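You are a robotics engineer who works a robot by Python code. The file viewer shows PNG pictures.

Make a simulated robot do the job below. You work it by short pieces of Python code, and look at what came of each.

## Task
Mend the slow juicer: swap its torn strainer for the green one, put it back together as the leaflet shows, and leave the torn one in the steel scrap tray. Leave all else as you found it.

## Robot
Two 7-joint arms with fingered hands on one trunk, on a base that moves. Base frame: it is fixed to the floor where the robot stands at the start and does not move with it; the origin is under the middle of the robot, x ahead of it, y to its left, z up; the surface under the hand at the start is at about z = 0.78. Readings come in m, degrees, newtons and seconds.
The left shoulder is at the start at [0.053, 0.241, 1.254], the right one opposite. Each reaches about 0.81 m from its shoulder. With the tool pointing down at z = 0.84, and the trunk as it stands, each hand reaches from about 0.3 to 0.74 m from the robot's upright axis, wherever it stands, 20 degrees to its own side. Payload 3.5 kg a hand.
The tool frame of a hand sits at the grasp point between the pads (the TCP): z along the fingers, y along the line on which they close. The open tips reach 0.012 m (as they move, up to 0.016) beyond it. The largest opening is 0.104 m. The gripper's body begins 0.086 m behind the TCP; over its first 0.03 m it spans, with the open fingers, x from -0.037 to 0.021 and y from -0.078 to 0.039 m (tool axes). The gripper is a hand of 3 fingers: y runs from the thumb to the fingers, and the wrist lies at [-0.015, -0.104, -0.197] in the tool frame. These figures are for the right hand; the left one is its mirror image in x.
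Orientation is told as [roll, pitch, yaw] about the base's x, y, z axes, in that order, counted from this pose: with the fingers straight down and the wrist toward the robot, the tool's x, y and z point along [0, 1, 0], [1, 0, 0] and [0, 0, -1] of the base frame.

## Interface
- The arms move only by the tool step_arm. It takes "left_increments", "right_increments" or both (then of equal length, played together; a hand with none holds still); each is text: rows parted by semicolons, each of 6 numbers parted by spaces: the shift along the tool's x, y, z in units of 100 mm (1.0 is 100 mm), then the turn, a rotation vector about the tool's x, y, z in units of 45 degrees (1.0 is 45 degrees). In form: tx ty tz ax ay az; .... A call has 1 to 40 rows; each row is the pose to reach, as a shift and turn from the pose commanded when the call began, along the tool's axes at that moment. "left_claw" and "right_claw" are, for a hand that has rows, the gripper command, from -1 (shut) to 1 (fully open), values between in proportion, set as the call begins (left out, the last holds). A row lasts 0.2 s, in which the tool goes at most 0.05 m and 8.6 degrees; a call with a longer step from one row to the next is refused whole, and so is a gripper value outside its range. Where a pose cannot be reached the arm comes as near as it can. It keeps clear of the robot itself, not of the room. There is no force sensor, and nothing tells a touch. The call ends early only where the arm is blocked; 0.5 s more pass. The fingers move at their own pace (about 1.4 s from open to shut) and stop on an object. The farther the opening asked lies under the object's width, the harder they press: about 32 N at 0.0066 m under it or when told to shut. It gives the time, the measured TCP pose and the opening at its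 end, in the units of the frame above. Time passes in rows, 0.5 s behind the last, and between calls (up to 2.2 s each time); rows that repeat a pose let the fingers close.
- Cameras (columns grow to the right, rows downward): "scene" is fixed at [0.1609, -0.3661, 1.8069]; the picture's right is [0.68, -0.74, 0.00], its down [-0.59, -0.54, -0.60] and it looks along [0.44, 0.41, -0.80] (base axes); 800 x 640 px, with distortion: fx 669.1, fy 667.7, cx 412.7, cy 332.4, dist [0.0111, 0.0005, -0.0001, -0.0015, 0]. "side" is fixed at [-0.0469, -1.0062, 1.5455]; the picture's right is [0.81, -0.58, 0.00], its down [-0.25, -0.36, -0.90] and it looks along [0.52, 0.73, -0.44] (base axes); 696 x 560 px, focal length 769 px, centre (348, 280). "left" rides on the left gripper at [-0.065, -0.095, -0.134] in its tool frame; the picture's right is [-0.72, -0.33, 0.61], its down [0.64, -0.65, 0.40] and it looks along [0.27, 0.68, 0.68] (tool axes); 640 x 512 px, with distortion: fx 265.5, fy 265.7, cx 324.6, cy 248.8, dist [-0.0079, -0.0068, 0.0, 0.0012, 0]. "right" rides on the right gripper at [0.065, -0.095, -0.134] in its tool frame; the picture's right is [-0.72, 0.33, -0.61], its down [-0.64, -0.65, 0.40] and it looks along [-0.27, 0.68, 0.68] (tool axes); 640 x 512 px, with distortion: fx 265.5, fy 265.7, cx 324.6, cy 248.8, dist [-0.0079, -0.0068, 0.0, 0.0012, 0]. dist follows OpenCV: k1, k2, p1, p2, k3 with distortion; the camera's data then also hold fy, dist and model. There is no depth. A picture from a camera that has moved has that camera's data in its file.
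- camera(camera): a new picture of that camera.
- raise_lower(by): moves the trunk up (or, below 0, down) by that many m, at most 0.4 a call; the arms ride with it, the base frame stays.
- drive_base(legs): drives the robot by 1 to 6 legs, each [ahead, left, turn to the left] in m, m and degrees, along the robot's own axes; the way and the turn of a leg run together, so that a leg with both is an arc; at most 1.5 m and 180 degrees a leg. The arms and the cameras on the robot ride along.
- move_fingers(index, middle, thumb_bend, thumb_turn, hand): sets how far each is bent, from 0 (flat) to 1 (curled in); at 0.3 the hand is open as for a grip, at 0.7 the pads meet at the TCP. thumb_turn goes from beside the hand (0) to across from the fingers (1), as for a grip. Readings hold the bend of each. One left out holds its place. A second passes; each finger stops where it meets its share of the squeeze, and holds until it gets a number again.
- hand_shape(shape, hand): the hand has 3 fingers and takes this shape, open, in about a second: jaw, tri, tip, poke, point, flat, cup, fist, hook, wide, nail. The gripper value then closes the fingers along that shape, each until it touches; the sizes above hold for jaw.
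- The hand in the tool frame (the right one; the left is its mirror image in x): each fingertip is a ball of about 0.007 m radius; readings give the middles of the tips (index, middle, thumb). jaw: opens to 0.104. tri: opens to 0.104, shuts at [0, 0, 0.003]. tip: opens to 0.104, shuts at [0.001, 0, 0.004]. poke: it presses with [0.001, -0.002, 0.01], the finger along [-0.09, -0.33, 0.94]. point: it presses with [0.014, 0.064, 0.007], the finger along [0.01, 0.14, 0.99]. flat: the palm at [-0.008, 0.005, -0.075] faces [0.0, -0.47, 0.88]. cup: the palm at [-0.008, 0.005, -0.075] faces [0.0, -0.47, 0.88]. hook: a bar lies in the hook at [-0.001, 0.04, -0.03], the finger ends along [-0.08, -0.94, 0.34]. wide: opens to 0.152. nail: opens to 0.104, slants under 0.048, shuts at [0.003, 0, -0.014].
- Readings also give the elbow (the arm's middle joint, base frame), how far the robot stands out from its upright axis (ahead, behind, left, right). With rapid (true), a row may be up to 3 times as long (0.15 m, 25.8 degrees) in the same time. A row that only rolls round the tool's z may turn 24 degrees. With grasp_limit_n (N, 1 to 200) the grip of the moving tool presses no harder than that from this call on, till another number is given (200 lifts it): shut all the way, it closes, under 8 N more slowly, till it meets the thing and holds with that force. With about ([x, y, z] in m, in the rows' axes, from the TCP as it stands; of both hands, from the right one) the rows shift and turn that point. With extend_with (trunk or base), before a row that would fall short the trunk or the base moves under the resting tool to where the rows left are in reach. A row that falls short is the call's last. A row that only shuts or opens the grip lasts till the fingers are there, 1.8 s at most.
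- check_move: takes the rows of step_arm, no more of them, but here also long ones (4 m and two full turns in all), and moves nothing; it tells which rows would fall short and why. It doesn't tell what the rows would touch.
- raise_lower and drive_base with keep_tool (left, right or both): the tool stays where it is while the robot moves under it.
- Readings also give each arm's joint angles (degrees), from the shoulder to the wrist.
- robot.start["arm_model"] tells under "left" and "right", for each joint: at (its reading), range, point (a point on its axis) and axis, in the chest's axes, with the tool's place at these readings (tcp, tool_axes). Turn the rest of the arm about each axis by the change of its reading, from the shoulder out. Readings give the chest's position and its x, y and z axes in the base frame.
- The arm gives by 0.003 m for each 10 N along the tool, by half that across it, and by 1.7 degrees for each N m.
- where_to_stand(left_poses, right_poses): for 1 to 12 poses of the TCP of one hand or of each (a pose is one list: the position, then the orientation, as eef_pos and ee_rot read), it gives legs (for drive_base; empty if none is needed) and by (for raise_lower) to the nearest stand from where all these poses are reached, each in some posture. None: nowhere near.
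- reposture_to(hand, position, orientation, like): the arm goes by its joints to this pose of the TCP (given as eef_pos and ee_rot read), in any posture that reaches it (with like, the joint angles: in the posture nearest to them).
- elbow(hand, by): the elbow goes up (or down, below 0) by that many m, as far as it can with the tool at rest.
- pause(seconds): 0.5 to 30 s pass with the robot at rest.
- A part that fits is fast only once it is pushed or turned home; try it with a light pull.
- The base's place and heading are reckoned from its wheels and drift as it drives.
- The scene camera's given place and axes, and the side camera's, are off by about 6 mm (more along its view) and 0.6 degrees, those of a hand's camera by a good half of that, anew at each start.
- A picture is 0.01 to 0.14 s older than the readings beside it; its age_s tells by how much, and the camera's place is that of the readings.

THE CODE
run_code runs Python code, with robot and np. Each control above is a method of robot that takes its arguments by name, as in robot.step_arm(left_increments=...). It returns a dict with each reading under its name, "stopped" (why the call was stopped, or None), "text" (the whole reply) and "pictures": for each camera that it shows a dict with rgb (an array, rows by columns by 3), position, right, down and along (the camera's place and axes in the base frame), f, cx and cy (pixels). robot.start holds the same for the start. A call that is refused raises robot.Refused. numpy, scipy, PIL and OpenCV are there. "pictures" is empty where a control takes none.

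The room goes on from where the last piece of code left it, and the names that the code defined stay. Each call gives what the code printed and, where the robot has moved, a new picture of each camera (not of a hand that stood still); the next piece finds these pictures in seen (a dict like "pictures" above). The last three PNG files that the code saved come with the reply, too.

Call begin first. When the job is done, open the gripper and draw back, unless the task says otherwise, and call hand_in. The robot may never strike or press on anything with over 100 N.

Request:
begin()

```text
The code runs in /workdir/runs/start0.
t: 0.0
left_eef_pos: [0.3196, 0.3803, 1.2792]
left_ee_rot: [0.0, 0.1, 0.0]
left_width: 0.1036
left_shape: jaw
left_bend: [0.3, 0.3, 0.3, 0.97]
left_fingertips: [[-0.0054, 0.0581, 0.0028], [0.0107, 0.059, 0.0045], [0.0003, -0.059, 0.002]]
left_joint angles: [121.3, -23.4, 61.7, 125.7, 84.2, 115.2, 78.9]
left_elbow: [0.3052, 0.145, 1.3942]
right_eef_pos: [0.407, 0.0389, 1.144]
right_ee_rot: [-0.1, -0.1, 0.0]
right_width: 0.1037
right_shape: jaw
right_bend: [0.3, 0.3, 0.3, 0.97]
right_fingertips: [[0.0058, 0.0581, 0.0029], [-0.0105, 0.0583, 0.0042], [0.0, -0.0592, 0.002]]
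right_joint angles: [116.5, 7.8, -91.9, 111.4, -105.9, 92.0, -76.4]
right_elbow: [0.3326, -0.2535, 1.364]
trunk travel left (down, up): [-0.35, 0.404]
robot x, y, heading: [0.0012, 0.0011, -0.0]
stands out: [0.484, 0.24, 0.438, 0.31]
chest position: [0.0343, -0.0003, 1.2552]
chest axes: [[0.9959, 0.0, -0.0909], [0.0, 1.0, 0.0], [0.0909, 0.0, 0.9959]]
at 0 s; pictures: scene, right, left, side
```

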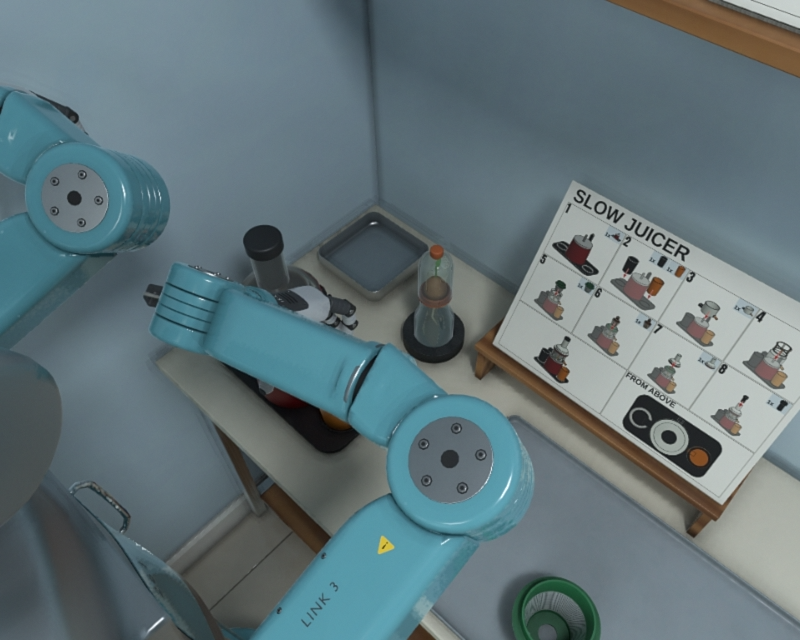

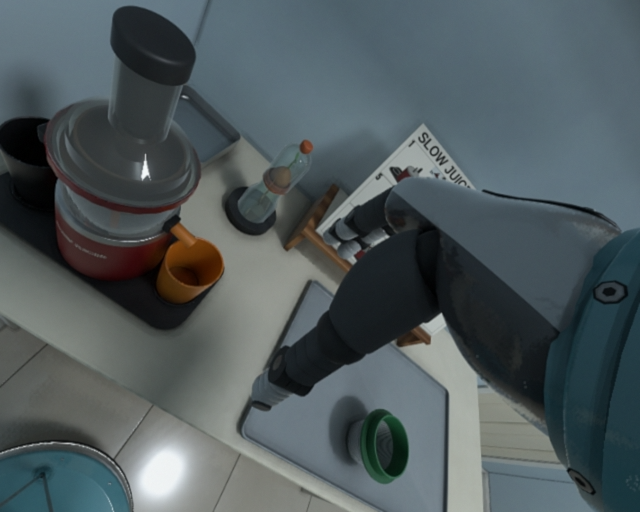

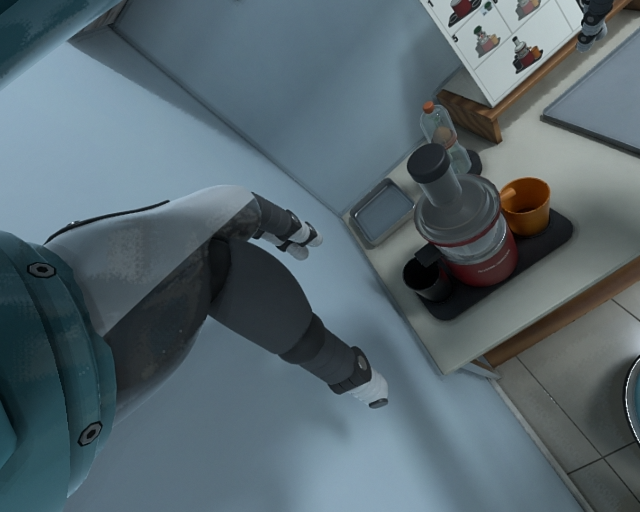

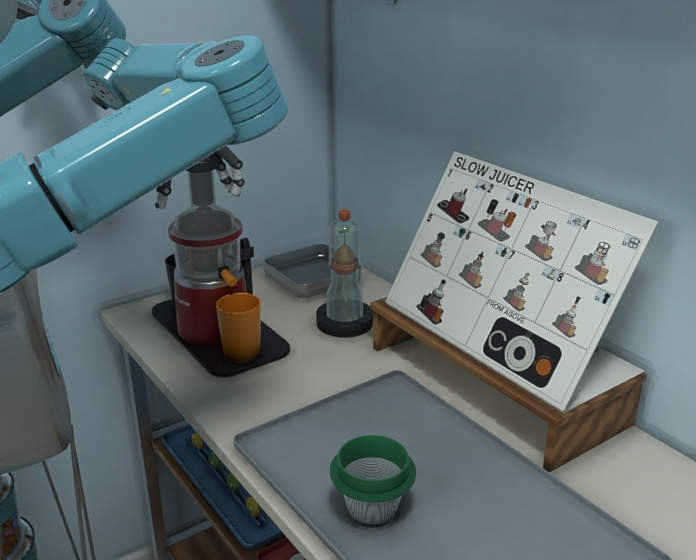

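```python
from PIL import Image
import cv2
print(robot.start.keys())
P=robot.start['pictures']
for k,v in P.items():
    print(k,{a:(b if a!='rgb' else b.shape) for a,b in v.items()})
def crop(img,box,s,name):
    im=Image.fromarray(img).crop(box); im=im.resize((int(im.width*s),int(im.height*s)),Image.LANCZOS); im.save(name)
crop(P['scene']['rgb'],(480,170,800,520),4,'a.png')
crop(P['side']['rgb'],(370,140,670,420),4,'b.png')
crop(P['side']['rgb'],(130,140,400,390),4,'c.png')
print(robot.start['arm_model'])
```

```text
dict_keys(['stopped', 'text', 't', 'left_eef_pos', 'left_ee_rot', 'left_width', 'left_shape', 'left_bend', 'left_fingertips', 'left_joint angles', 'left_elbow', 'right_eef_pos', 'right_ee_rot', 'right_width', 'right_shape', 'right_bend', 'right_fingertips', 'right_joint angles', 'right_elbow', 'trunk travel left (down, up)', 'robot x, y, heading', 'stands out', 'chest position', 'chest axes', 'pictures', 'arm_model'])
scene {'position': array([ 0.1609, -0.3661,  1.8069]), 'right': array([ 0.6775, -0.7355,  0.    ]), 'down': array([-0.5881, -0.5417, -0.6006]), 'along': array([ 0.4417,  0.4069, -0.7996]), 'f': 669.1, 'cx': 412.7, 'cy': 332.4, 'fy': 667.7, 'dist': array([ 0.0111,  0.0005, -0.0001, -0.0015,  0.    ]), 'model': 'radial', 'age_s': 0.02, 'rgb': (640, 800, 3)}
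right {'position': array([0.311 , 0.1034, 1.2779]), 'right': array([ 0.3258, -0.72  ,  0.6127]), 'down': array([-0.6523, -0.6403, -0.4057]), 'along': array([ 0.6844, -0.2674, -0.6782]), 'f': 265.5, 'cx': 324.6, 'cy': 248.8, 'fy': 265.7, 'dist': array([-0.0079, -0.0068,  0.    ,  0.0012,  0.    ]), 'model': 'radial', 'age_s': 0.019, 'rgb': (512, 640, 3)}
left {'position': array([0.2239, 0.3174, 1.4139]), 'right': array([-0.3252, -0.7197, -0.6134]), 'down': array([-0.6529,  0.6401, -0.405 ]), 'along': array([ 0.6841,  0.2688, -0.6781]), 'f': 265.5, 'cx': 324.6, 'cy': 248.8, 'fy': 265.7, 'dist': array([-0.0079, -0.0068,  0.    ,  0.0012,  0.    ]), 'model': 'radial', 'age_s': 0.032, 'rgb': (512, 640, 3)}
side {'position': array([-0.0469, -1.0062,  1.5455]), 'right': array([ 0.8134, -0.5817,  0.    ]), 'down': array([-0.2541, -0.3554, -0.8995]), 'along': array([ 0.5232,  0.7317, -0.4369]), 'f': 769.3, 'cx': 348.0, 'cy': 280.0, 'age_s': 0.035, 'rgb': (560, 696, 3)}
{'left': {'at': [121.34, -23.36, 61.74, 125.66, 84.17, 115.16, 78.9], 'range': [[-66.0, 170.0], [-23.0, 147.0], [-147.0, 147.0], [2.0, 144.0], [-164.0, 164.0], [-115.0, 115.0], [-172.0, 172.0]], 'point': [[0.02, 0.1735, 0.0], [0.02, 0.2405, 0.0], [0.0909, 0.2046, 0.0432], [0.258, 0.1442, 0.1609], [0.2402, 0.2276, 0.1994], [0.1617, 0.3957, 0.2369], [0.1986, 0.3957, 0.1962]], 'axis': [[0.0, -1.0, 0.0], [-0.5201, 0.0, 0.8541], [-0.7841, 0.3965, -0.4775], [-0.6185, -0.4347, 0.6546], [0.4148, -0.8881, -0.1979], [-0.7267, -0.1925, -0.6594], [-0.6719, -0.0001, 0.7406]], 'slides': [False, False, False, False, False, False, False], 'tcp': [0.2836, 0.3806, 0.05], 'tool_axes': [[0.0, 1.0, 0.0001], [0.9959, 0.0, 0.0909], [0.0909, 0.0001, -0.9959]]}, 'right': {'at': [116.53, 7.83, -91.86, 111.44, -105.93, 91.95, -76.44], 'range':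 [[-66.0, 170.0], [-23.0, 147.0], [-147.0, 147.0], [2.0, 144.0], [-164.0, 164.0], [-115.0, 115.0], [-172.0, 172.0]], 'point': [[0.02, -0.1735, 0.0], [0.02, -0.2405, 0.0], [0.1002, -0.2528, 0.04], [0.2912, -0.2532, 0.1344], [0.2988, -0.1599, 0.1347], [0.2615, 0.024, 0.1097], [0.2985, 0.0241, 0.069]], 'axis': [[0.0, -1.0, 0.0], [0.4466, 0.0, -0.8947], [0.8864, -0.1362, 0.4425], [-0.4424, 0.0322, 0.8962], [-0.1971, 0.9714, -0.1322], [-0.7199, -0.235, -0.6531], [0.6718, 0.0005, -0.7407]], 'slides': [False, False, False, False, False, False, False], 'tcp': [0.3834, 0.0392, -0.0772], 'tool_axes': [[-0.0007, 1.0, 0.0], [0.9959, 0.0007, 0.0908], [0.0908, 0.0001, -0.9959]]}}
at 0 s; pictures: a.png, b.png, c.png
```

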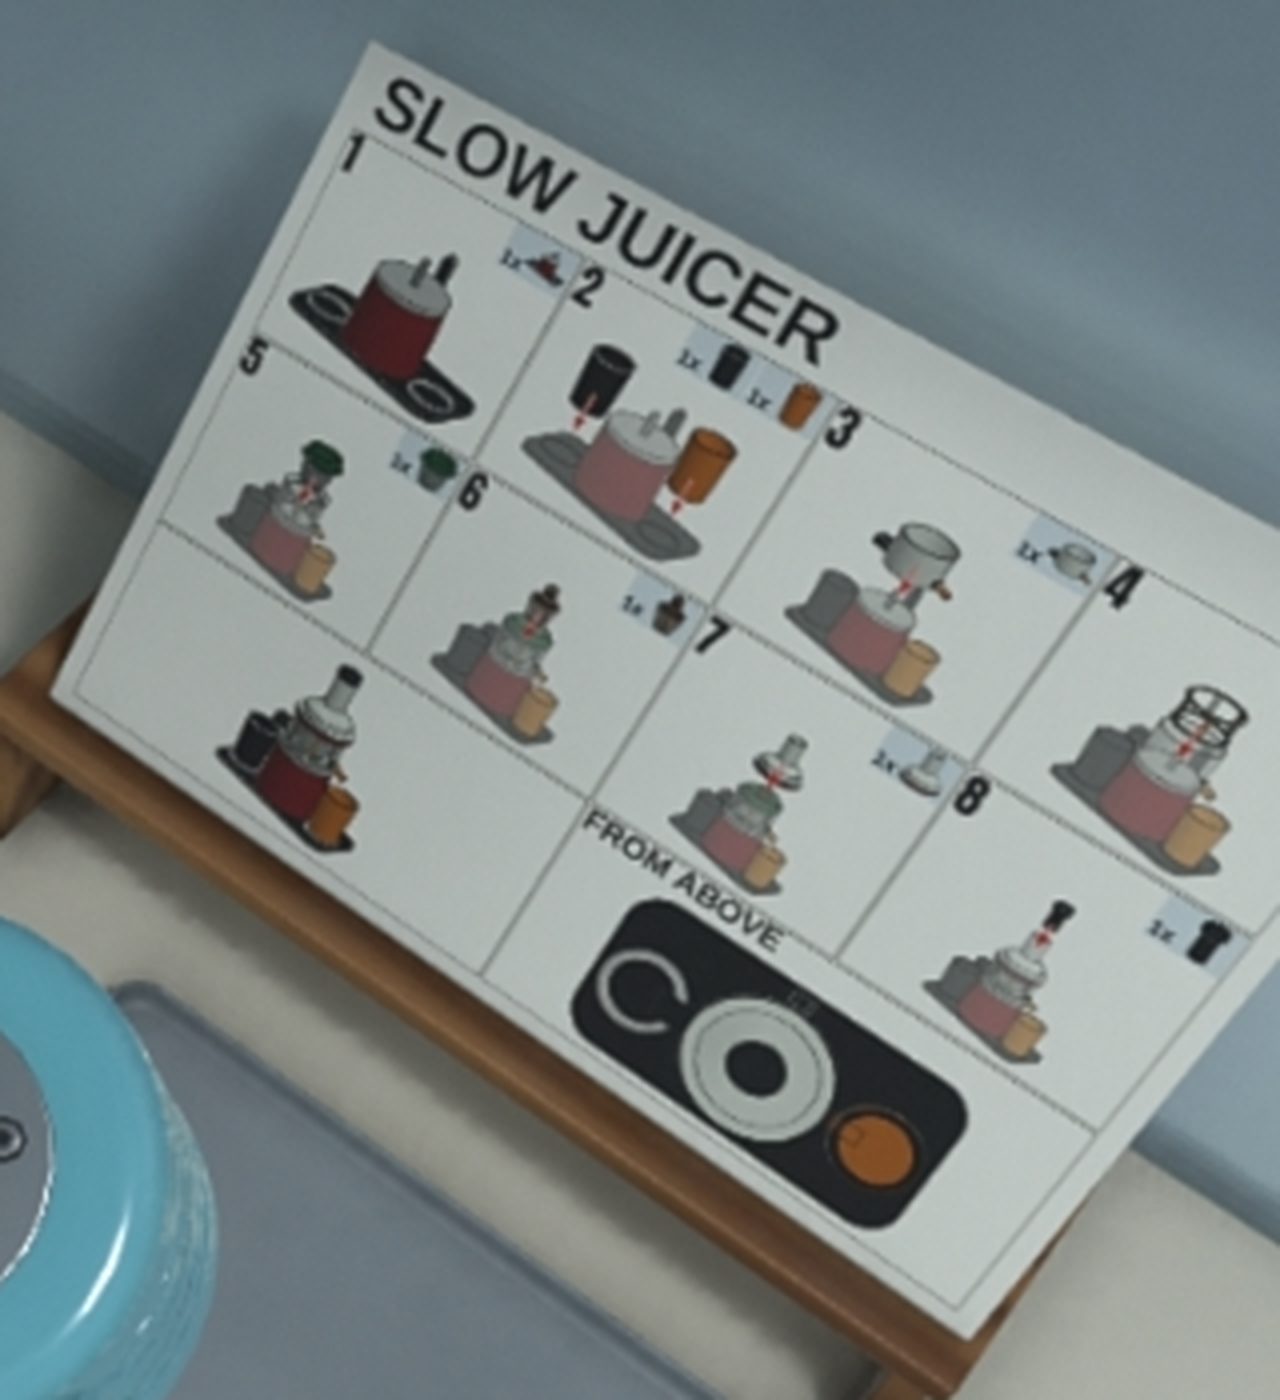

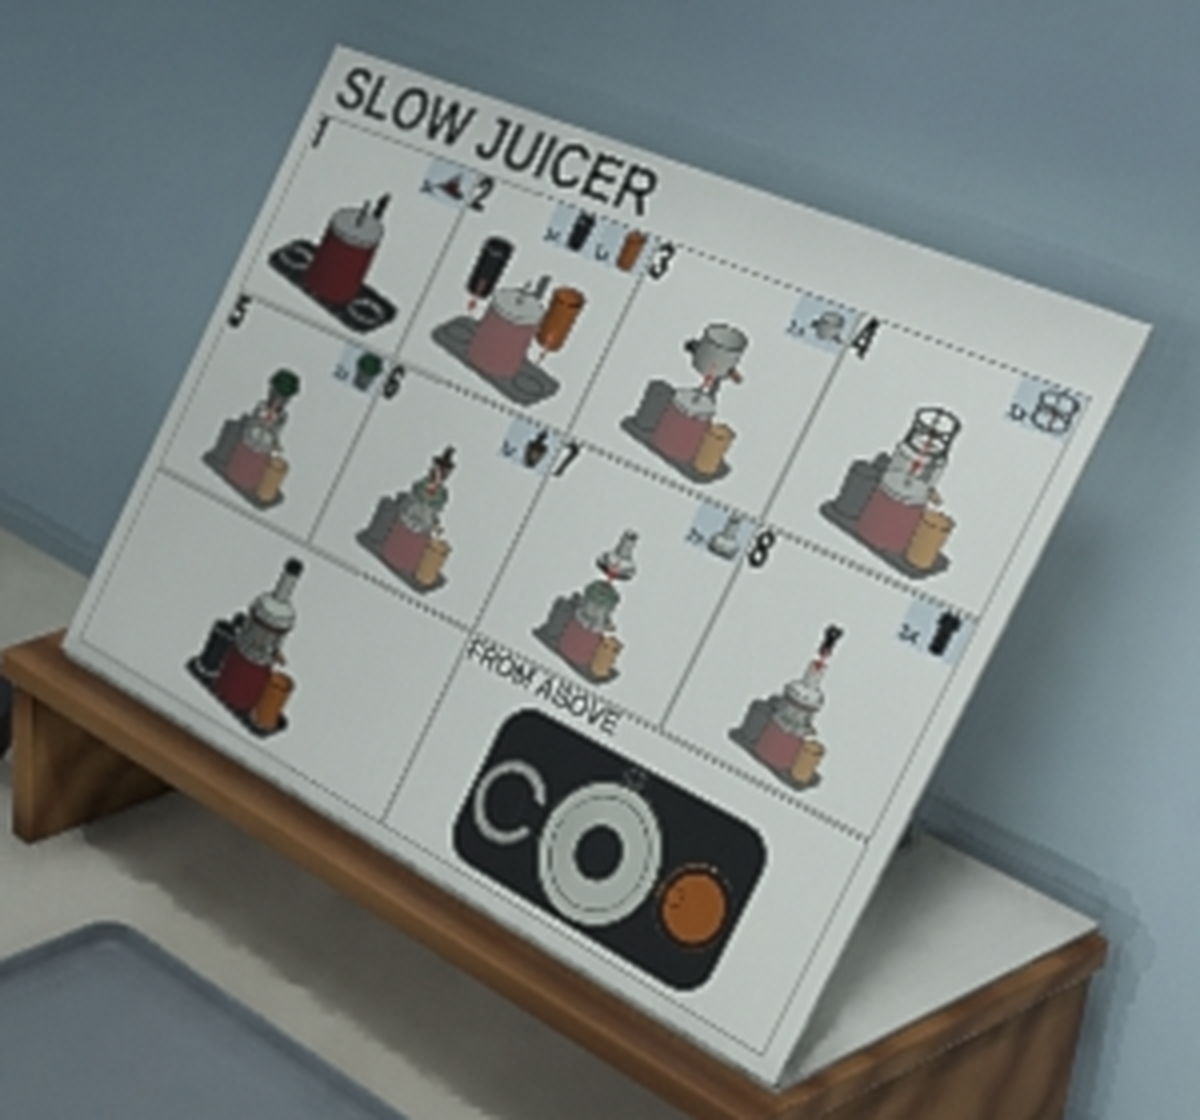

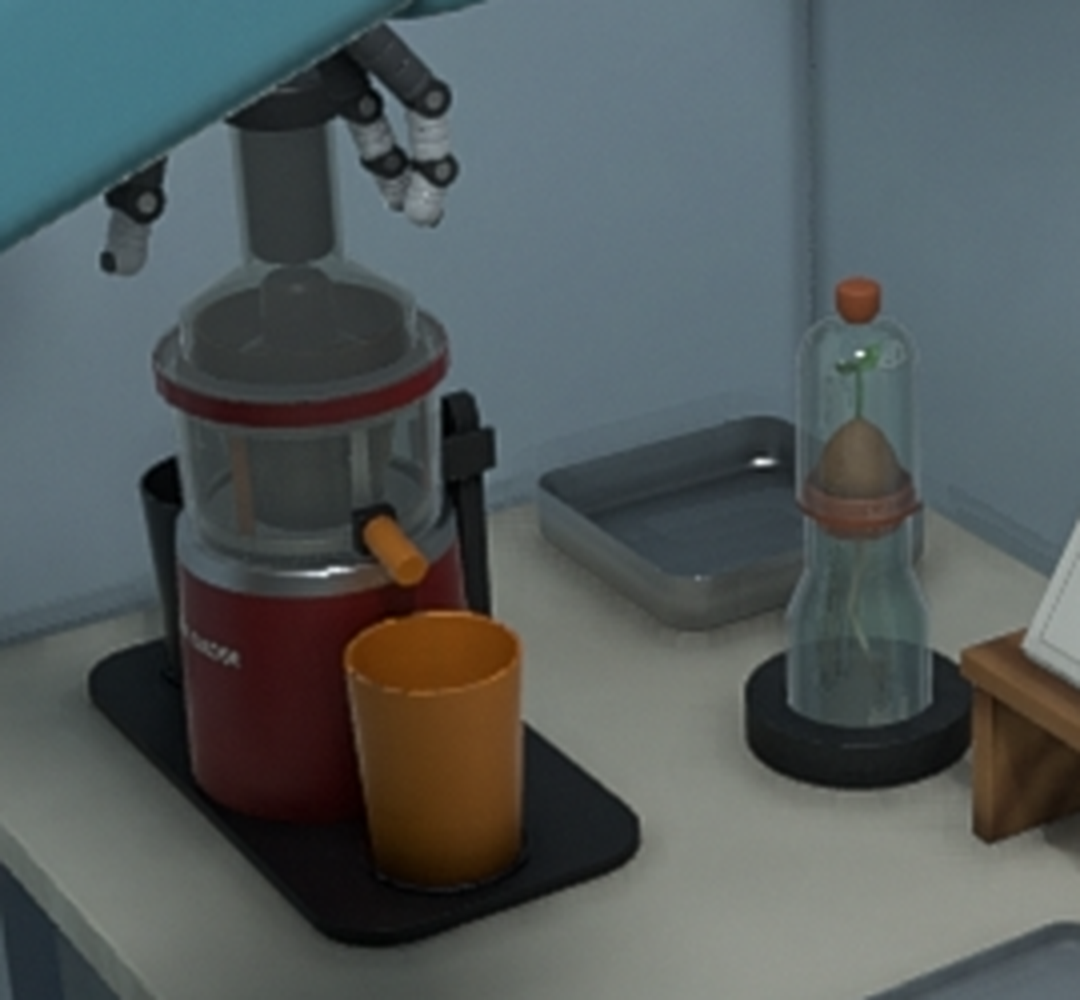

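```python
from scipy.spatial.transform import Rotation as Rot
np.set_printoptions(precision=4,suppress=True,linewidth=150)
def ray(c,u,v):
    fx=c['f']; fy=c.get('fy',fx)
    K=np.array([[fx,0,c['cx']],[0,fy,c['cy']],[0,0,1.]])
    d=np.array(c.get('dist',np.zeros(5)),float)
    p=cv2.undistortPoints(np.array([[[u,v]]],float),K,d)[0,0]
    r=p[0]*np.array(c['right'])+p[1]*np.array(c['down'])+np.array(c['along'])
    return np.array(c['position']),r/np.linalg.norm(r)
def proj(c,X):
    X=np.atleast_2d(np.array(X,float))-np.array(c['position'])
    x=X@np.array(c['right']);y=X@np.array(c['down']);z=X@np.array(c['along'])
    x=x/z;y=y/z
    k1,k2,p1,p2,k3=c.get('dist',np.zeros(5))
    r2=x*x+y*y;g=1+k1*r2+k2*r2*r2+k3*r2**3
    xd=x*g+2*p1*x*y+p2*(r2+2*x*x);yd=y*g+p1*(r2+2*y*y)+2*p2*x*y
    return np.stack([c['f']*xd+c['cx'],c.get('fy',c['f'])*yd+c['cy']],1)
def onz(c,u,v,z):
    o,r=ray(c,u,v); return o+r*(z-o[2])/r[2]
def tri(*obs):
    A=np.zeros((3,3));b=np.zeros(3);rs=[]
    for c,u,v in obs:
        o,r=ray(c,u,v);M=np.eye(3)-np.outer(r,r);A+=M;b+=M@o;rs.append((o,M))
    X=np.linalg.solve(A,b)
    return X,[round(float(np.linalg.norm(M@(X-o))),4) for o,M in rs]
S,D,R_,L_=P['scene'],P['side'],P['right'],P['left']
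print('bottle cap',tri((S,436,250),(D,345,212),(R_,306,146),(L_,428,105)))
print('pusher top',tri((S,263,240),(R_,155,38),(L_,427,160)))
print('green top',tri((S,556,608),(D,372,458),(R_,388,445)))
print('orange cup top',tri((D,238,303),(R_,193,262),(L_,525,194)))
print('mat corner',tri((D,398,371),(R_,313,281),(L_,541,117),(S,513,417)))
print('table corner',tri((D,100,310),(S,155,362),(L_,443,373)))
print('tray',tri((D,303,266),(S,374,250),(L_,383,211)))
print('leaflet top left',tri((D,454,151),(S,573,180),(R_,423,123)))
crop(R_['rgb'],(0,0,320,340),4,'a.png')
crop(L_['rgb'],(330,80,600,340),4,'b.png')
crop(D['rgb'],(310,410,440,540),7,'c.png')
```

```text
bottle cap (array([0.7432, 0.1164, 1.0185]), [0.0039, 0.0059, 0.0064, 0.0038])
pusher top (array([0.5051, 0.2391, 1.1345]), [0.0041, 0.0033, 0.0027])
green top (array([ 0.4594, -0.3458,  0.8725]), [0.0089, 0.0049, 0.0127])
orange cup top (array([0.5047, 0.1205, 0.8954]), [0.0072, 0.0085, 0.0035])
mat corner (array([ 0.7055, -0.1006,  0.7853]), [0.0082, 0.007, 0.0044, 0.002])
table corner (array([0.3543, 0.454 , 0.7854]), [0.0037, 0.0022, 0.0024])
tray (array([0.7943, 0.335 , 0.8151]), [0.0062, 0.0134, 0.0084])
leaflet top left (array([ 0.8962, -0.0155,  1.1455]), [0.0019, 0.0026, 0.0036])
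at 0 s; pictures: a.png, b.png, c.png
```

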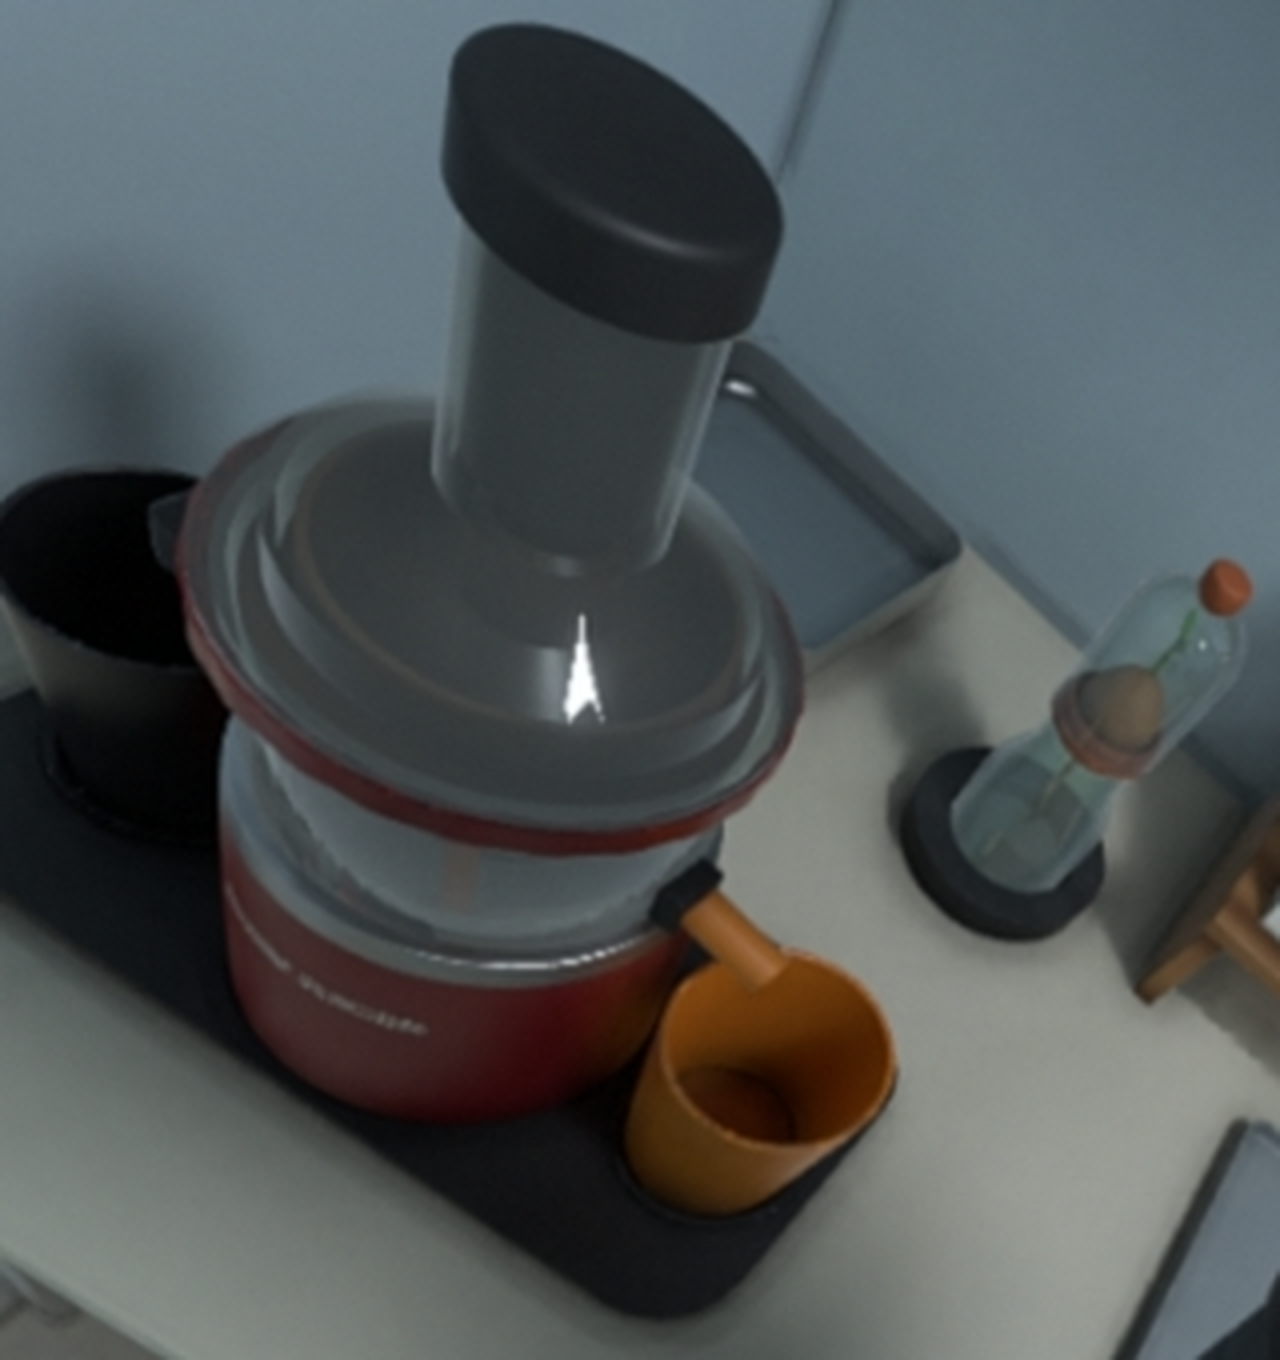

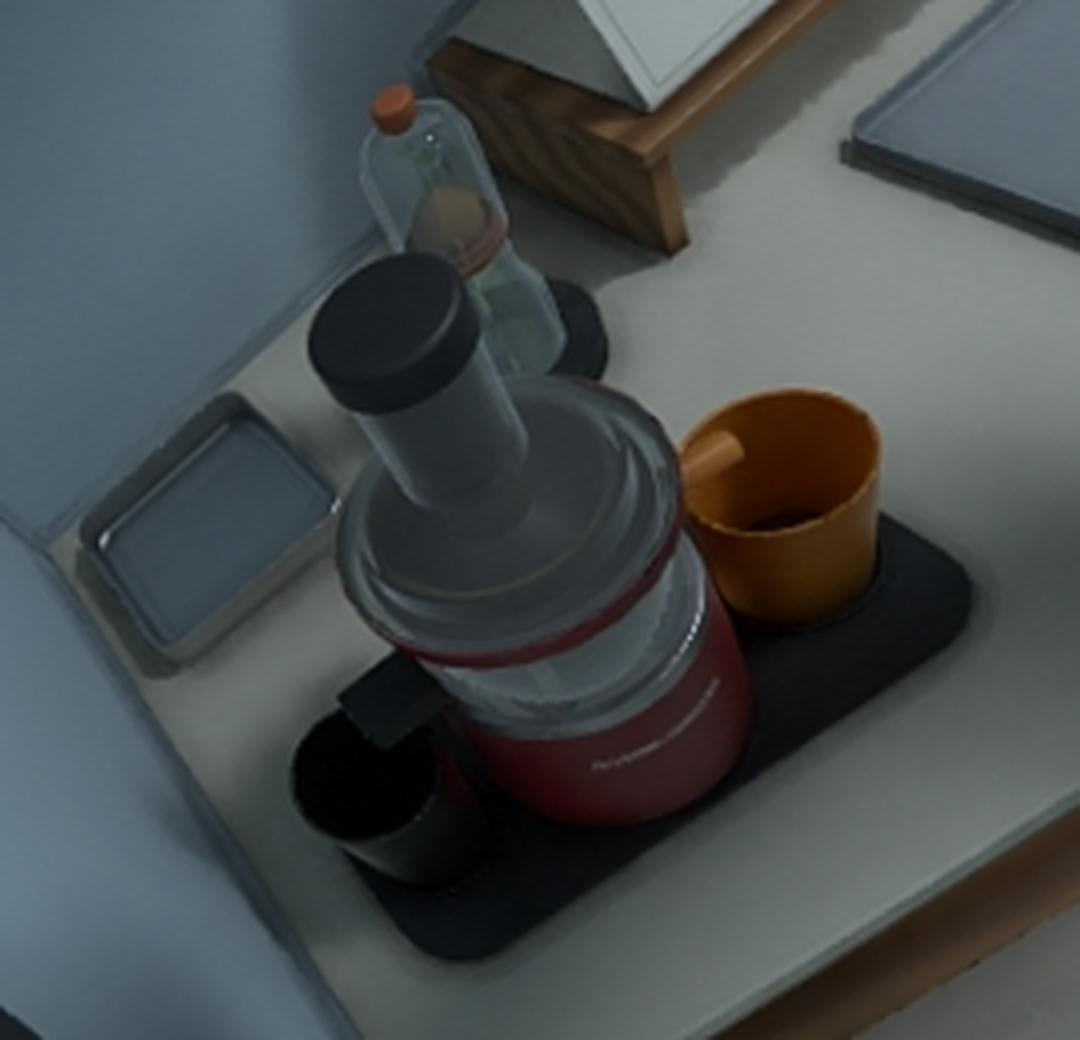

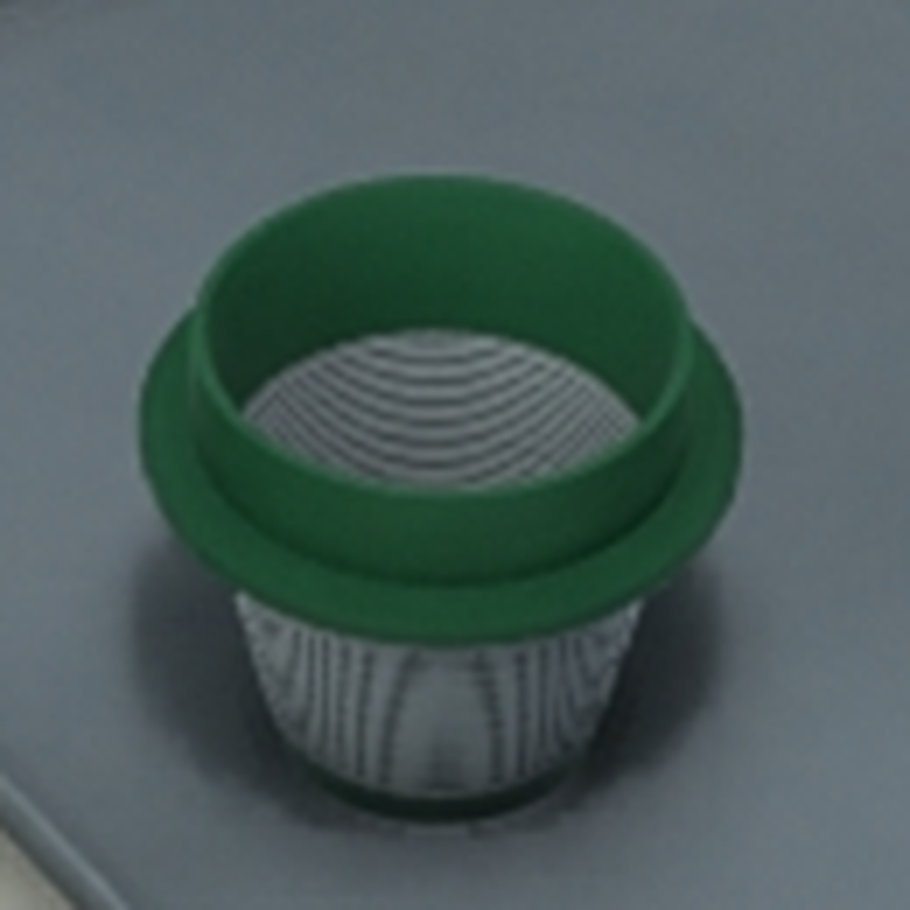

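```python
R0=np.array([[0,1,0],[1,0,0],[0,0,-1.]]).T
def RR(rpy): return Rot.from_euler('xyz',rpy,degrees=True).as_matrix()@R0
def rpy(R): return Rot.from_matrix(R@R0.T).as_euler('xyz',degrees=True)
st=dict(robot.start)
cmd={}
def meas(h): return np.array(st[h+'_eef_pos'],float),RR(st[h+'_ee_rot'])
def sync(h=None):
    for k in ([h] if h else ['left','right']): cmd[k]=meas(k)
sync()
def upd(r):
    for k,v in r.items():
        if k!='pictures': st[k]=v
    if r.get('stopped'): print('STOPPED:',r['stopped'])
    return r
def rowstr(h,poses):
    p0,Rc=cmd[h]; out=[]
    for p,R in poses:
        t=Rc.T@(np.array(p)-p0)*10; a=Rot.from_matrix(Rc.T@R).as_rotvec(degrees=True)/45
        out.append(' '.join('%.5f'%x for x in np.r_[t,a]))
    return '; '.join(out)
def interp(p0,Ra,p1,Rb,step=0.03,astep=6):
    rv=Rot.from_matrix(Ra.T@Rb).as_rotvec()
    n=max(1,int(np.ceil(max(np.linalg.norm(p1-p0)/step,np.degrees(np.linalg.norm(rv))/astep)-1e-6)))
    return [(p0+(p1-p0)*i/n,Ra@Rot.from_rotvec(rv*i/n).as_matrix()) for i in range(1,n+1)]
def toR(o,h):
    if o is None: return cmd[h][1]
    o=np.array(o,float); return o if o.shape==(3,3) else RR(o)
def show(h):
    print(h,'t',st['t'],'pos',np.array(st[h+'_eef_pos']),'rot',st[h+'_ee_rot'],'err mm',np.round((meas(h)[0]-cmd[h][0])*1000,1),'w',st[h+'_width'],'q',st[h+'_joint angles'],'elbow',st[h+'_elbow'])
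def play(h,poses,claw=None,**kw):
    r=None
    for i in range(0,len(poses),40):
        ch=poses[i:i+40]
        a={h+'_increments':rowstr(h,ch)}
        if claw is not None and i==0: a[h+'_claw']=claw
        r=upd(robot.step_arm(**a,**kw))
        cmd[h]=(np.array(ch[-1][0],float),ch[-1][1])
        if r.get('stopped'):
            print(r['text']); sync(h); break
    return r
def move(h,p,o=None,claw=None,step=0.03,astep=6,hold=0,quiet=False,**kw):
    p=np.array(p,float);R=toR(o,h)
    poses=interp(*cmd[h],p,R,step,astep)+[(p,R)]*hold
    r=play(h,poses,claw,**kw)
    if not quiet: show(h)
    return r
def check(h,wps):
    poses=[(np.array(p,float),toR(o,h)) for p,o in wps]
    r=robot.check_move(**{h+'_increments':rowstr(h,poses)})
    print(h,r['text'])
print('back corner',tri((S,378,203),(L_,341,215)))
print('leaflet BL',tri((S,493,343),(D,385,303),(L_,492,107)))
print('leaflet BR',tri((S,722,504),(D,564,411)))
print('mat near corner',tri((D,235,438),(R_,240,432)))
print('tray corners', [onz(S,u,v,0.815) for u,v in [(318,252),(374,210),(430,248),(374,294)]])
check('left',[([0.505,0.24,1.28],[0,0,0]),([0.505,0.24,1.12],[0,0,0]),([0.505,0.24,0.98],[0,0,0])])
check('right',[([0.505,0.24,1.28],[0,0,45]),([0.505,0.24,1.12],[0,0,45]),([0.505,0.24,0.98],[0,0,45])])
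check('right',[([0.505,0.24,1.28],[0,0,0]),([0.505,0.24,1.12],[0,0,0]),([0.505,0.24,0.98],[0,0,0])])
check('left',[([0.505,0.24,1.2],[0,0,0]),([0.78,0.33,1.1],[0,0,0]),([0.78,0.33,0.88],[0,0,0])])
check('left',[([0.505,0.1,1.2],[0,0,-30]),([0.5,-0.18,1.1],[0,0,-45]),([0.5,-0.18,0.88],[0,0,-45])])
```

```text
back corner (array([0.937 , 0.4546, 0.7835]), [0.0031, 0.0031])
leaflet BL (array([ 0.7453, -0.0147,  0.8829]), [0.0028, 0.0012, 0.0026])
leaflet BR (array([ 0.7467, -0.4362,  0.8832]), [0.001, 0.001])
mat near corner (array([ 0.3718, -0.1019,  0.7902]), [0.0079, 0.0079])
tray corners [array([0.7291, 0.4195, 0.815 ]), array([0.895, 0.423, 0.815]), array([0.8922, 0.2594, 0.815 ]), array([0.7266, 0.2569, 0.815 ])]
left left hand would fall short: row 1, 2, 3 (row 1: joint 2, 6 at its end (1 is at the shoulder); short by 0.23 m and 0.0 degrees; another posture of the arm reaches the last pose; with extend_with the robot looks for a place from which the rows are in reach)
left fingertips at the last pose, as now bent (base frame): [[0.564, 0.234, 0.978], [0.565, 0.251, 0.977], [0.447, 0.24, 0.979]]
right right hand would fall short: row 1, 2, 3 (row 1: the arm would meet the other arm; short by 0.217 m and 37.0 degrees; the last pose is in reach with the trunk moved by -0.1 m; with extend_with the robot looks for a place from which the rows are in reach)
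right fingertips at the last pose, as now bent (base frame): [[0.542, 0.286, 0.977], [0.555, 0.275, 0.976], [0.463, 0.199, 0.978]]
right right hand would fall short: row 1, 2, 3 (row 1: the arm would meet the other arm; short by 0.212 m and 0.0 degrees; no clear posture reaches the last pose from here; it does with the base 0.071 m ahead and 0.071 to the left; it does with the tool turned by [30.0, 0.0, 0.0] degrees about the base axes; with extend_with the robot looks for a place from which the rows are in reach)
right fingertips at the last pose, as now bent (base frame): [[0.563, 0.247, 0.977], [0.564, 0.23, 0.976], [0.446, 0.241, 0.978]]
left left hand would fall short: row 1, 2, 3 (row 1: joint 2, 6 at its end (1 is at the shoulder); short by 0.243 m and 0.0 degrees; the last pose is in reach with the trunk moved by -0.3 m; with extend_with the robot looks for a place from which the rows are in reach)
left fingertips at the last pose, as now bent (base frame): [[0.839, 0.324, 0.879], [0.84, 0.341, 0.878], [0.722, 0.33, 0.879]]
left left hand would fall short: row 1, 2, 3 (row 1: joint 2, 6 at its end (1 is at the shoulder); short by 0.344 m and 30.0 degrees; another posture of the arm reaches the last pose; with extend_with the robot looks for a place from which the rows are in reach)
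left fingertips at the last pose, as now bent (base frame): [[0.538, -0.225, 0.878], [0.55, -0.214, 0.877], [0.459, -0.138, 0.879]]
at 0 s; pictures: scene, side
```

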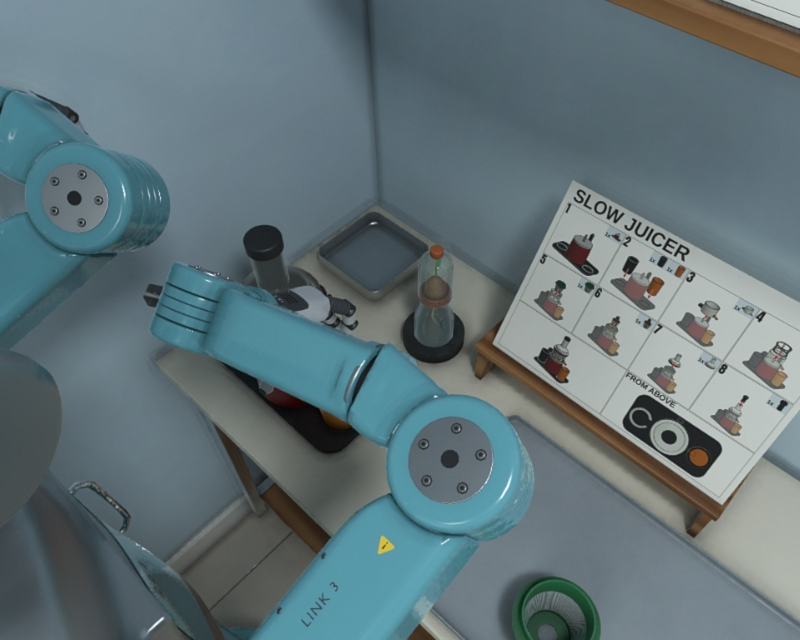

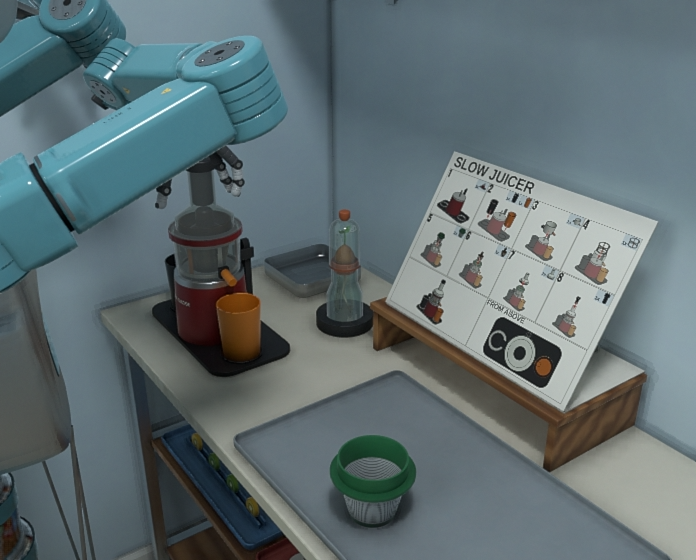

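```python
from scipy.optimize import least_squares
AM=robot.start['arm_model']
def chest(): return np.array(st['chest position'],float),np.array(st['chest axes'],float).T
def fk(h,q,ch=None,pts=False):
    m=AM[h]; Rm=np.eye(3); t=np.zeros(3); J=[]
    for i in range(7):
        p=np.array(m['point'][i]);a=np.array(m['axis'][i]);a=a/np.linalg.norm(a)
        J.append(Rm@p+t)
        Ri=Rot.from_rotvec(a*np.radians(q[i]-m['at'][i])).as_matrix()
        t=t+Rm@(p-Ri@p); Rm=Rm@Ri
    cp,cR=ch if ch is not None else chest()
    p=cp+cR@(Rm@np.array(m['tcp'])+t); R=cR@Rm@np.array(m['tool_axes']).T
    if pts: return p,R,np.array([cp+cR@j for j in J])
    return p,R
for h in ['left','right']:
    p,R,J=fk(h,st[h+'_joint angles'],pts=True); print(h,p,rpy(R)); print(J)
def ik(h,p,R,q0,ch=None,w=0.0005,margin=3):
    rg=np.array(AM[h]['range']); lo=rg[:,0]+margin; hi=rg[:,1]-margin
    q0=np.clip(np.array(q0,float),lo+1e-3,hi-1e-3)
    def f(q):
        pp,Rq=fk(h,q,ch)
        return np.r_[(pp-p)*10,Rot.from_matrix(Rq@R.T).as_rotvec()*2,(q-q0)*w*0.1]
    s=least_squares(f,q0,bounds=(lo,hi),max_nfev=60)
    e=f(s.x); return s.x,np.linalg.norm(e[:3])/10,np.degrees(np.linalg.norm(e[3:6])/2)
def iks(h,p,o,n=14,ch=None):
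    rng=np.random.default_rng(0); rg=np.array(AM[h]['range']); out=[]
    for i in range(n):
        q,e,a=ik(h,np.array(p,float),toR(o,h),rng.uniform(rg[:,0],rg[:,1]),ch)
        if e<0.002 and a<1:
            J=fk(h,q,ch,True)[2]; out.append((q,J[3],min((q-rg[:,0]).min(),(rg[:,1]-q).min())))
    out.sort(key=lambda x:-x[2])
    for q,e,m in out[:5]: print('   ',np.round(q),'elbow',np.round(e,2),'margin',round(m))
    return out
import time; t0=time.time()
for h,p,o in [('right',[0.505,0.24,1.25],[0,0,50]),('right',[0.505,0.24,1.0],[0,0,50]),('left',[0.505,0.24,1.25],[0,0,0]),('left',[0.505,0.24,1.0],[0,0,0])]:
    print(h,p,o); iks(h,p,o)
print(time.time()-t0)
```

```text
left [0.3214 0.38   1.2792] [ 0.0146 -0.0276 -0.0224]
[[0.0542 0.1732 1.2534]
 [0.0542 0.2402 1.2534]
 [0.1288 0.2042 1.2899]
 [0.3059 0.1437 1.3918]
 [0.2917 0.2271 1.4318]
 [0.2169 0.3951 1.4764]
 [0.2499 0.3951 1.4325]]
right [0.4091 0.0387 1.1431] [-0.0498  0.0572 -0.0484]
[[ 0.0542 -0.1738  1.2534]
 [ 0.0542 -0.2408  1.2534]
 [ 0.1377 -0.2531  1.2859]
 [ 0.3366 -0.2533  1.3624]
 [ 0.3442 -0.16    1.362 ]
 [ 0.3049  0.0239  1.3404]
 [ 0.338   0.0239  1.2964]]
right [0.505, 0.24, 1.25] [0, 0, 50]
right [0.505, 0.24, 1.0] [0, 0, 50]
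left [0.505, 0.24, 1.25] [0, 0, 0]
    [ 134.   52. -102.  106.  -92.   79. -126.] elbow [0.22 0.46 1.38] margin 36
    [ 130.   52.  -97.  106.  -94.   82. -126.] elbow [0.23 0.46 1.37] margin 33
    [ -32.  132.   59.  106.  -85.   69. -126.] elbow [0.2  0.45 1.42] margin 15
    [ 100.   48.  -58.  106. -108.  102. -130.] elbow [0.27 0.45 1.29] margin 13
    [  93.   44.  -47.  106.   66. -109.   47.] elbow [0.29 0.43 1.26] margin 6
left [0.505, 0.24, 1.0] [0, 0, 0]
    [ 103.   56. -111.  117. -130.   61. -105.] elbow [0.24 0.48 1.27] margin 27
    [  62.   54.  -60.  117. -137.   79. -123.] elbow [0.23 0.47 1.16] margin 27
    [ 102.   56. -109.  117.   50.  -61.   75.] elbow [0.24 0.48 1.27] margin 27
    [ 118.   51. -130.  117. -128.   52.  -97.] elbow [0.25 0.46 1.32] margin 17
    [  32.   21.  -12.  117.   18. -102.   20.] elbow [0.21 0.34 1.01] margin 13
11.738404750823975
at 0 s; pictures: none, as the robot has not moved
```

```python
check('right',[([0.42,-0.15,1.15],[0,0,0]),([0.45,-0.35,1.15],[0,0,0])])
r=move('right',[0.45,-0.35,1.15],[0,0,0],step=0.04)
print(r['text'])
```

```text
right every row is in reach
right fingertips at the last pose, as now bent (base frame): [[0.509, -0.344, 1.146], [0.51, -0.361, 1.145], [0.392, -0.35, 1.147]]
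right t 2.5 pos [ 0.4519 -0.3509  1.1496] rot [0.0, -0.1, 0.1] err mm [ 1.9 -0.9 -0.4] w 0.1037 q [112.4, 79.5, -90.7, 121.5, -103.7, 74.8, -136.2] elbow [0.1311, -0.5318, 1.2803]
t: 2.5
left_eef_pos: [0.3195, 0.3804, 1.2792]
left_ee_rot: [0.0, 0.1, 0.0]
left_width: 0.1036
left_shape: jaw
left_bend: [0.3, 0.3, 0.3, 0.97]
left_fingertips: [[-0.0054, 0.0581, 0.0028], [0.0107, 0.059, 0.0045], [0.0003, -0.059, 0.002]]
left_joint angles: [120.8, -23.5, 62.1, 126.2, 84.6, 114.9, 78.7]
left_elbow: [0.304, 0.1435, 1.3953]
right_eef_pos: [0.4519, -0.3509, 1.1496]
right_ee_rot: [0.0, -0.1, 0.1]
right_width: 0.1037
right_shape: jaw
right_bend: [0.3, 0.3, 0.3, 0.97]
right_fingertips: [[0.0058, 0.0581, 0.0029], [-0.0105, 0.0583, 0.0042], [0.0, -0.0592, 0.002]]
right_joint angles: [112.4, 79.5, -90.7, 121.5, -103.7, 74.8, -136.2]
right_elbow: [0.1311, -0.5318, 1.2803]
right joints allow a turn about the tool's z of: [320.0, -20.0]
trunk travel left (down, up): [-0.35, 0.404]
robot x, y, heading: [0.0012, 0.0011, -0.0]
stands out: [0.528, 0.24, 0.439, 0.597]
chest position: [0.0314, -0.0001, 1.2596]
chest axes: [[0.9961, 0.0, -0.0882], [0.0, 1.0, -0.0001], [0.0882, 0.0001, 0.9961]]
at 2 s; pictures: scene, right, side
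```

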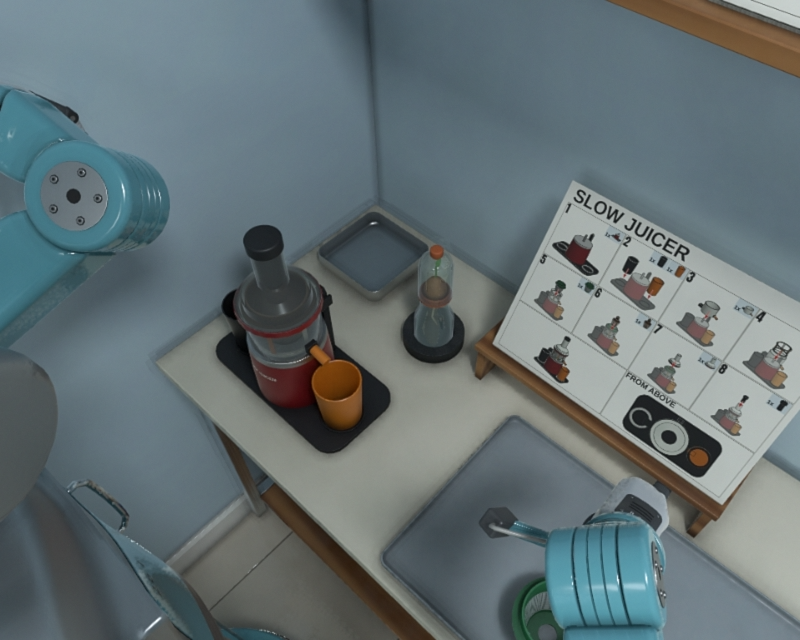

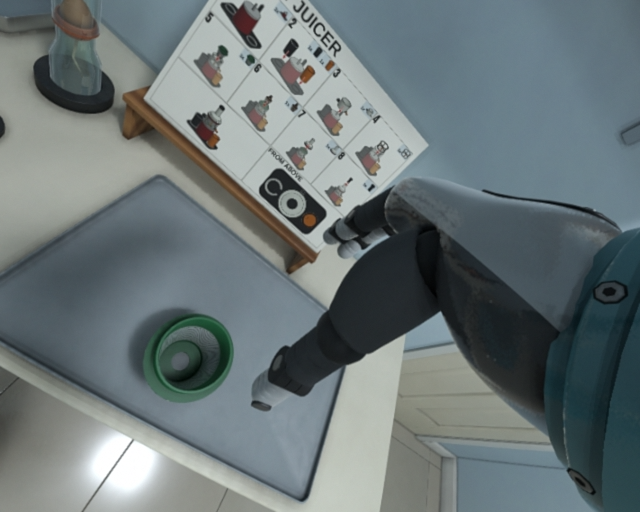

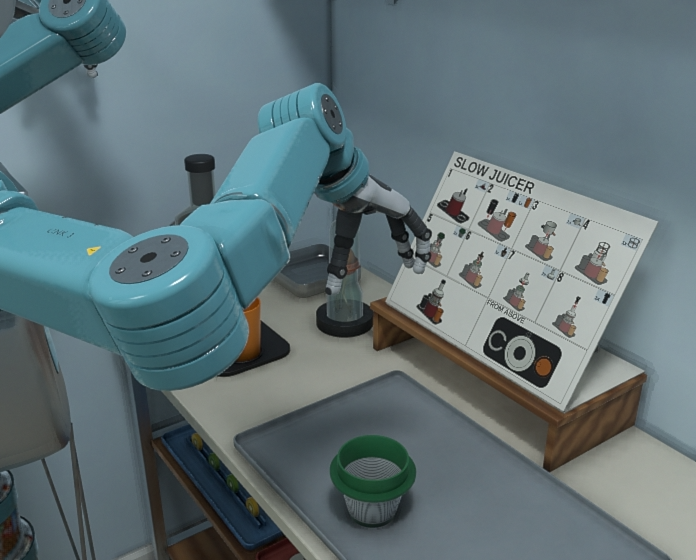

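```python
import datetime; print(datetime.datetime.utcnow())
views={'start':P,'v1':dict(seen)}
crop(seen['scene']['rgb'],(200,200,480,460),4,'b.png')
check('right',[([0.66,-0.31,1.05],[0,0,0])])
r=move('right',[0.66,-0.31,1.05],[0,0,0],step=0.04)
c=r['pictures']['right']; views['v2']=r['pictures']
im=Image.fromarray(c['rgb']).crop((0,0,460,400)).resize((1380,1200),Image.LANCZOS).rotate(38,Image.BICUBIC); im.save('a.png')
```

```text
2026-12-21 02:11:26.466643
right every row is in reach
right fingertips at the last pose, as now bent (base frame): [[0.719, -0.303, 1.046], [0.72, -0.32, 1.045], [0.602, -0.309, 1.047]]
right t 4.2 pos [ 0.6639 -0.3094  1.046 ] rot [-0.1, 0.4, 0.0] err mm [ 3.9  0.6 -4. ] w 0.1038 q [96.9, 41.4, -95.7, 67.0, -105.5, 53.8, -147.9] elbow [0.2988, -0.4165, 1.2597]
Traceback (most recent call last):
  File "code6", line 7, in <module>
    c=r['pictures']['right']; views['v2']=r['pictures']
      ~~~~~~~~~~~~~^^^^^^^^^
KeyError: 'right'
at 4 s; pictures: scene, right, side, b.png
```

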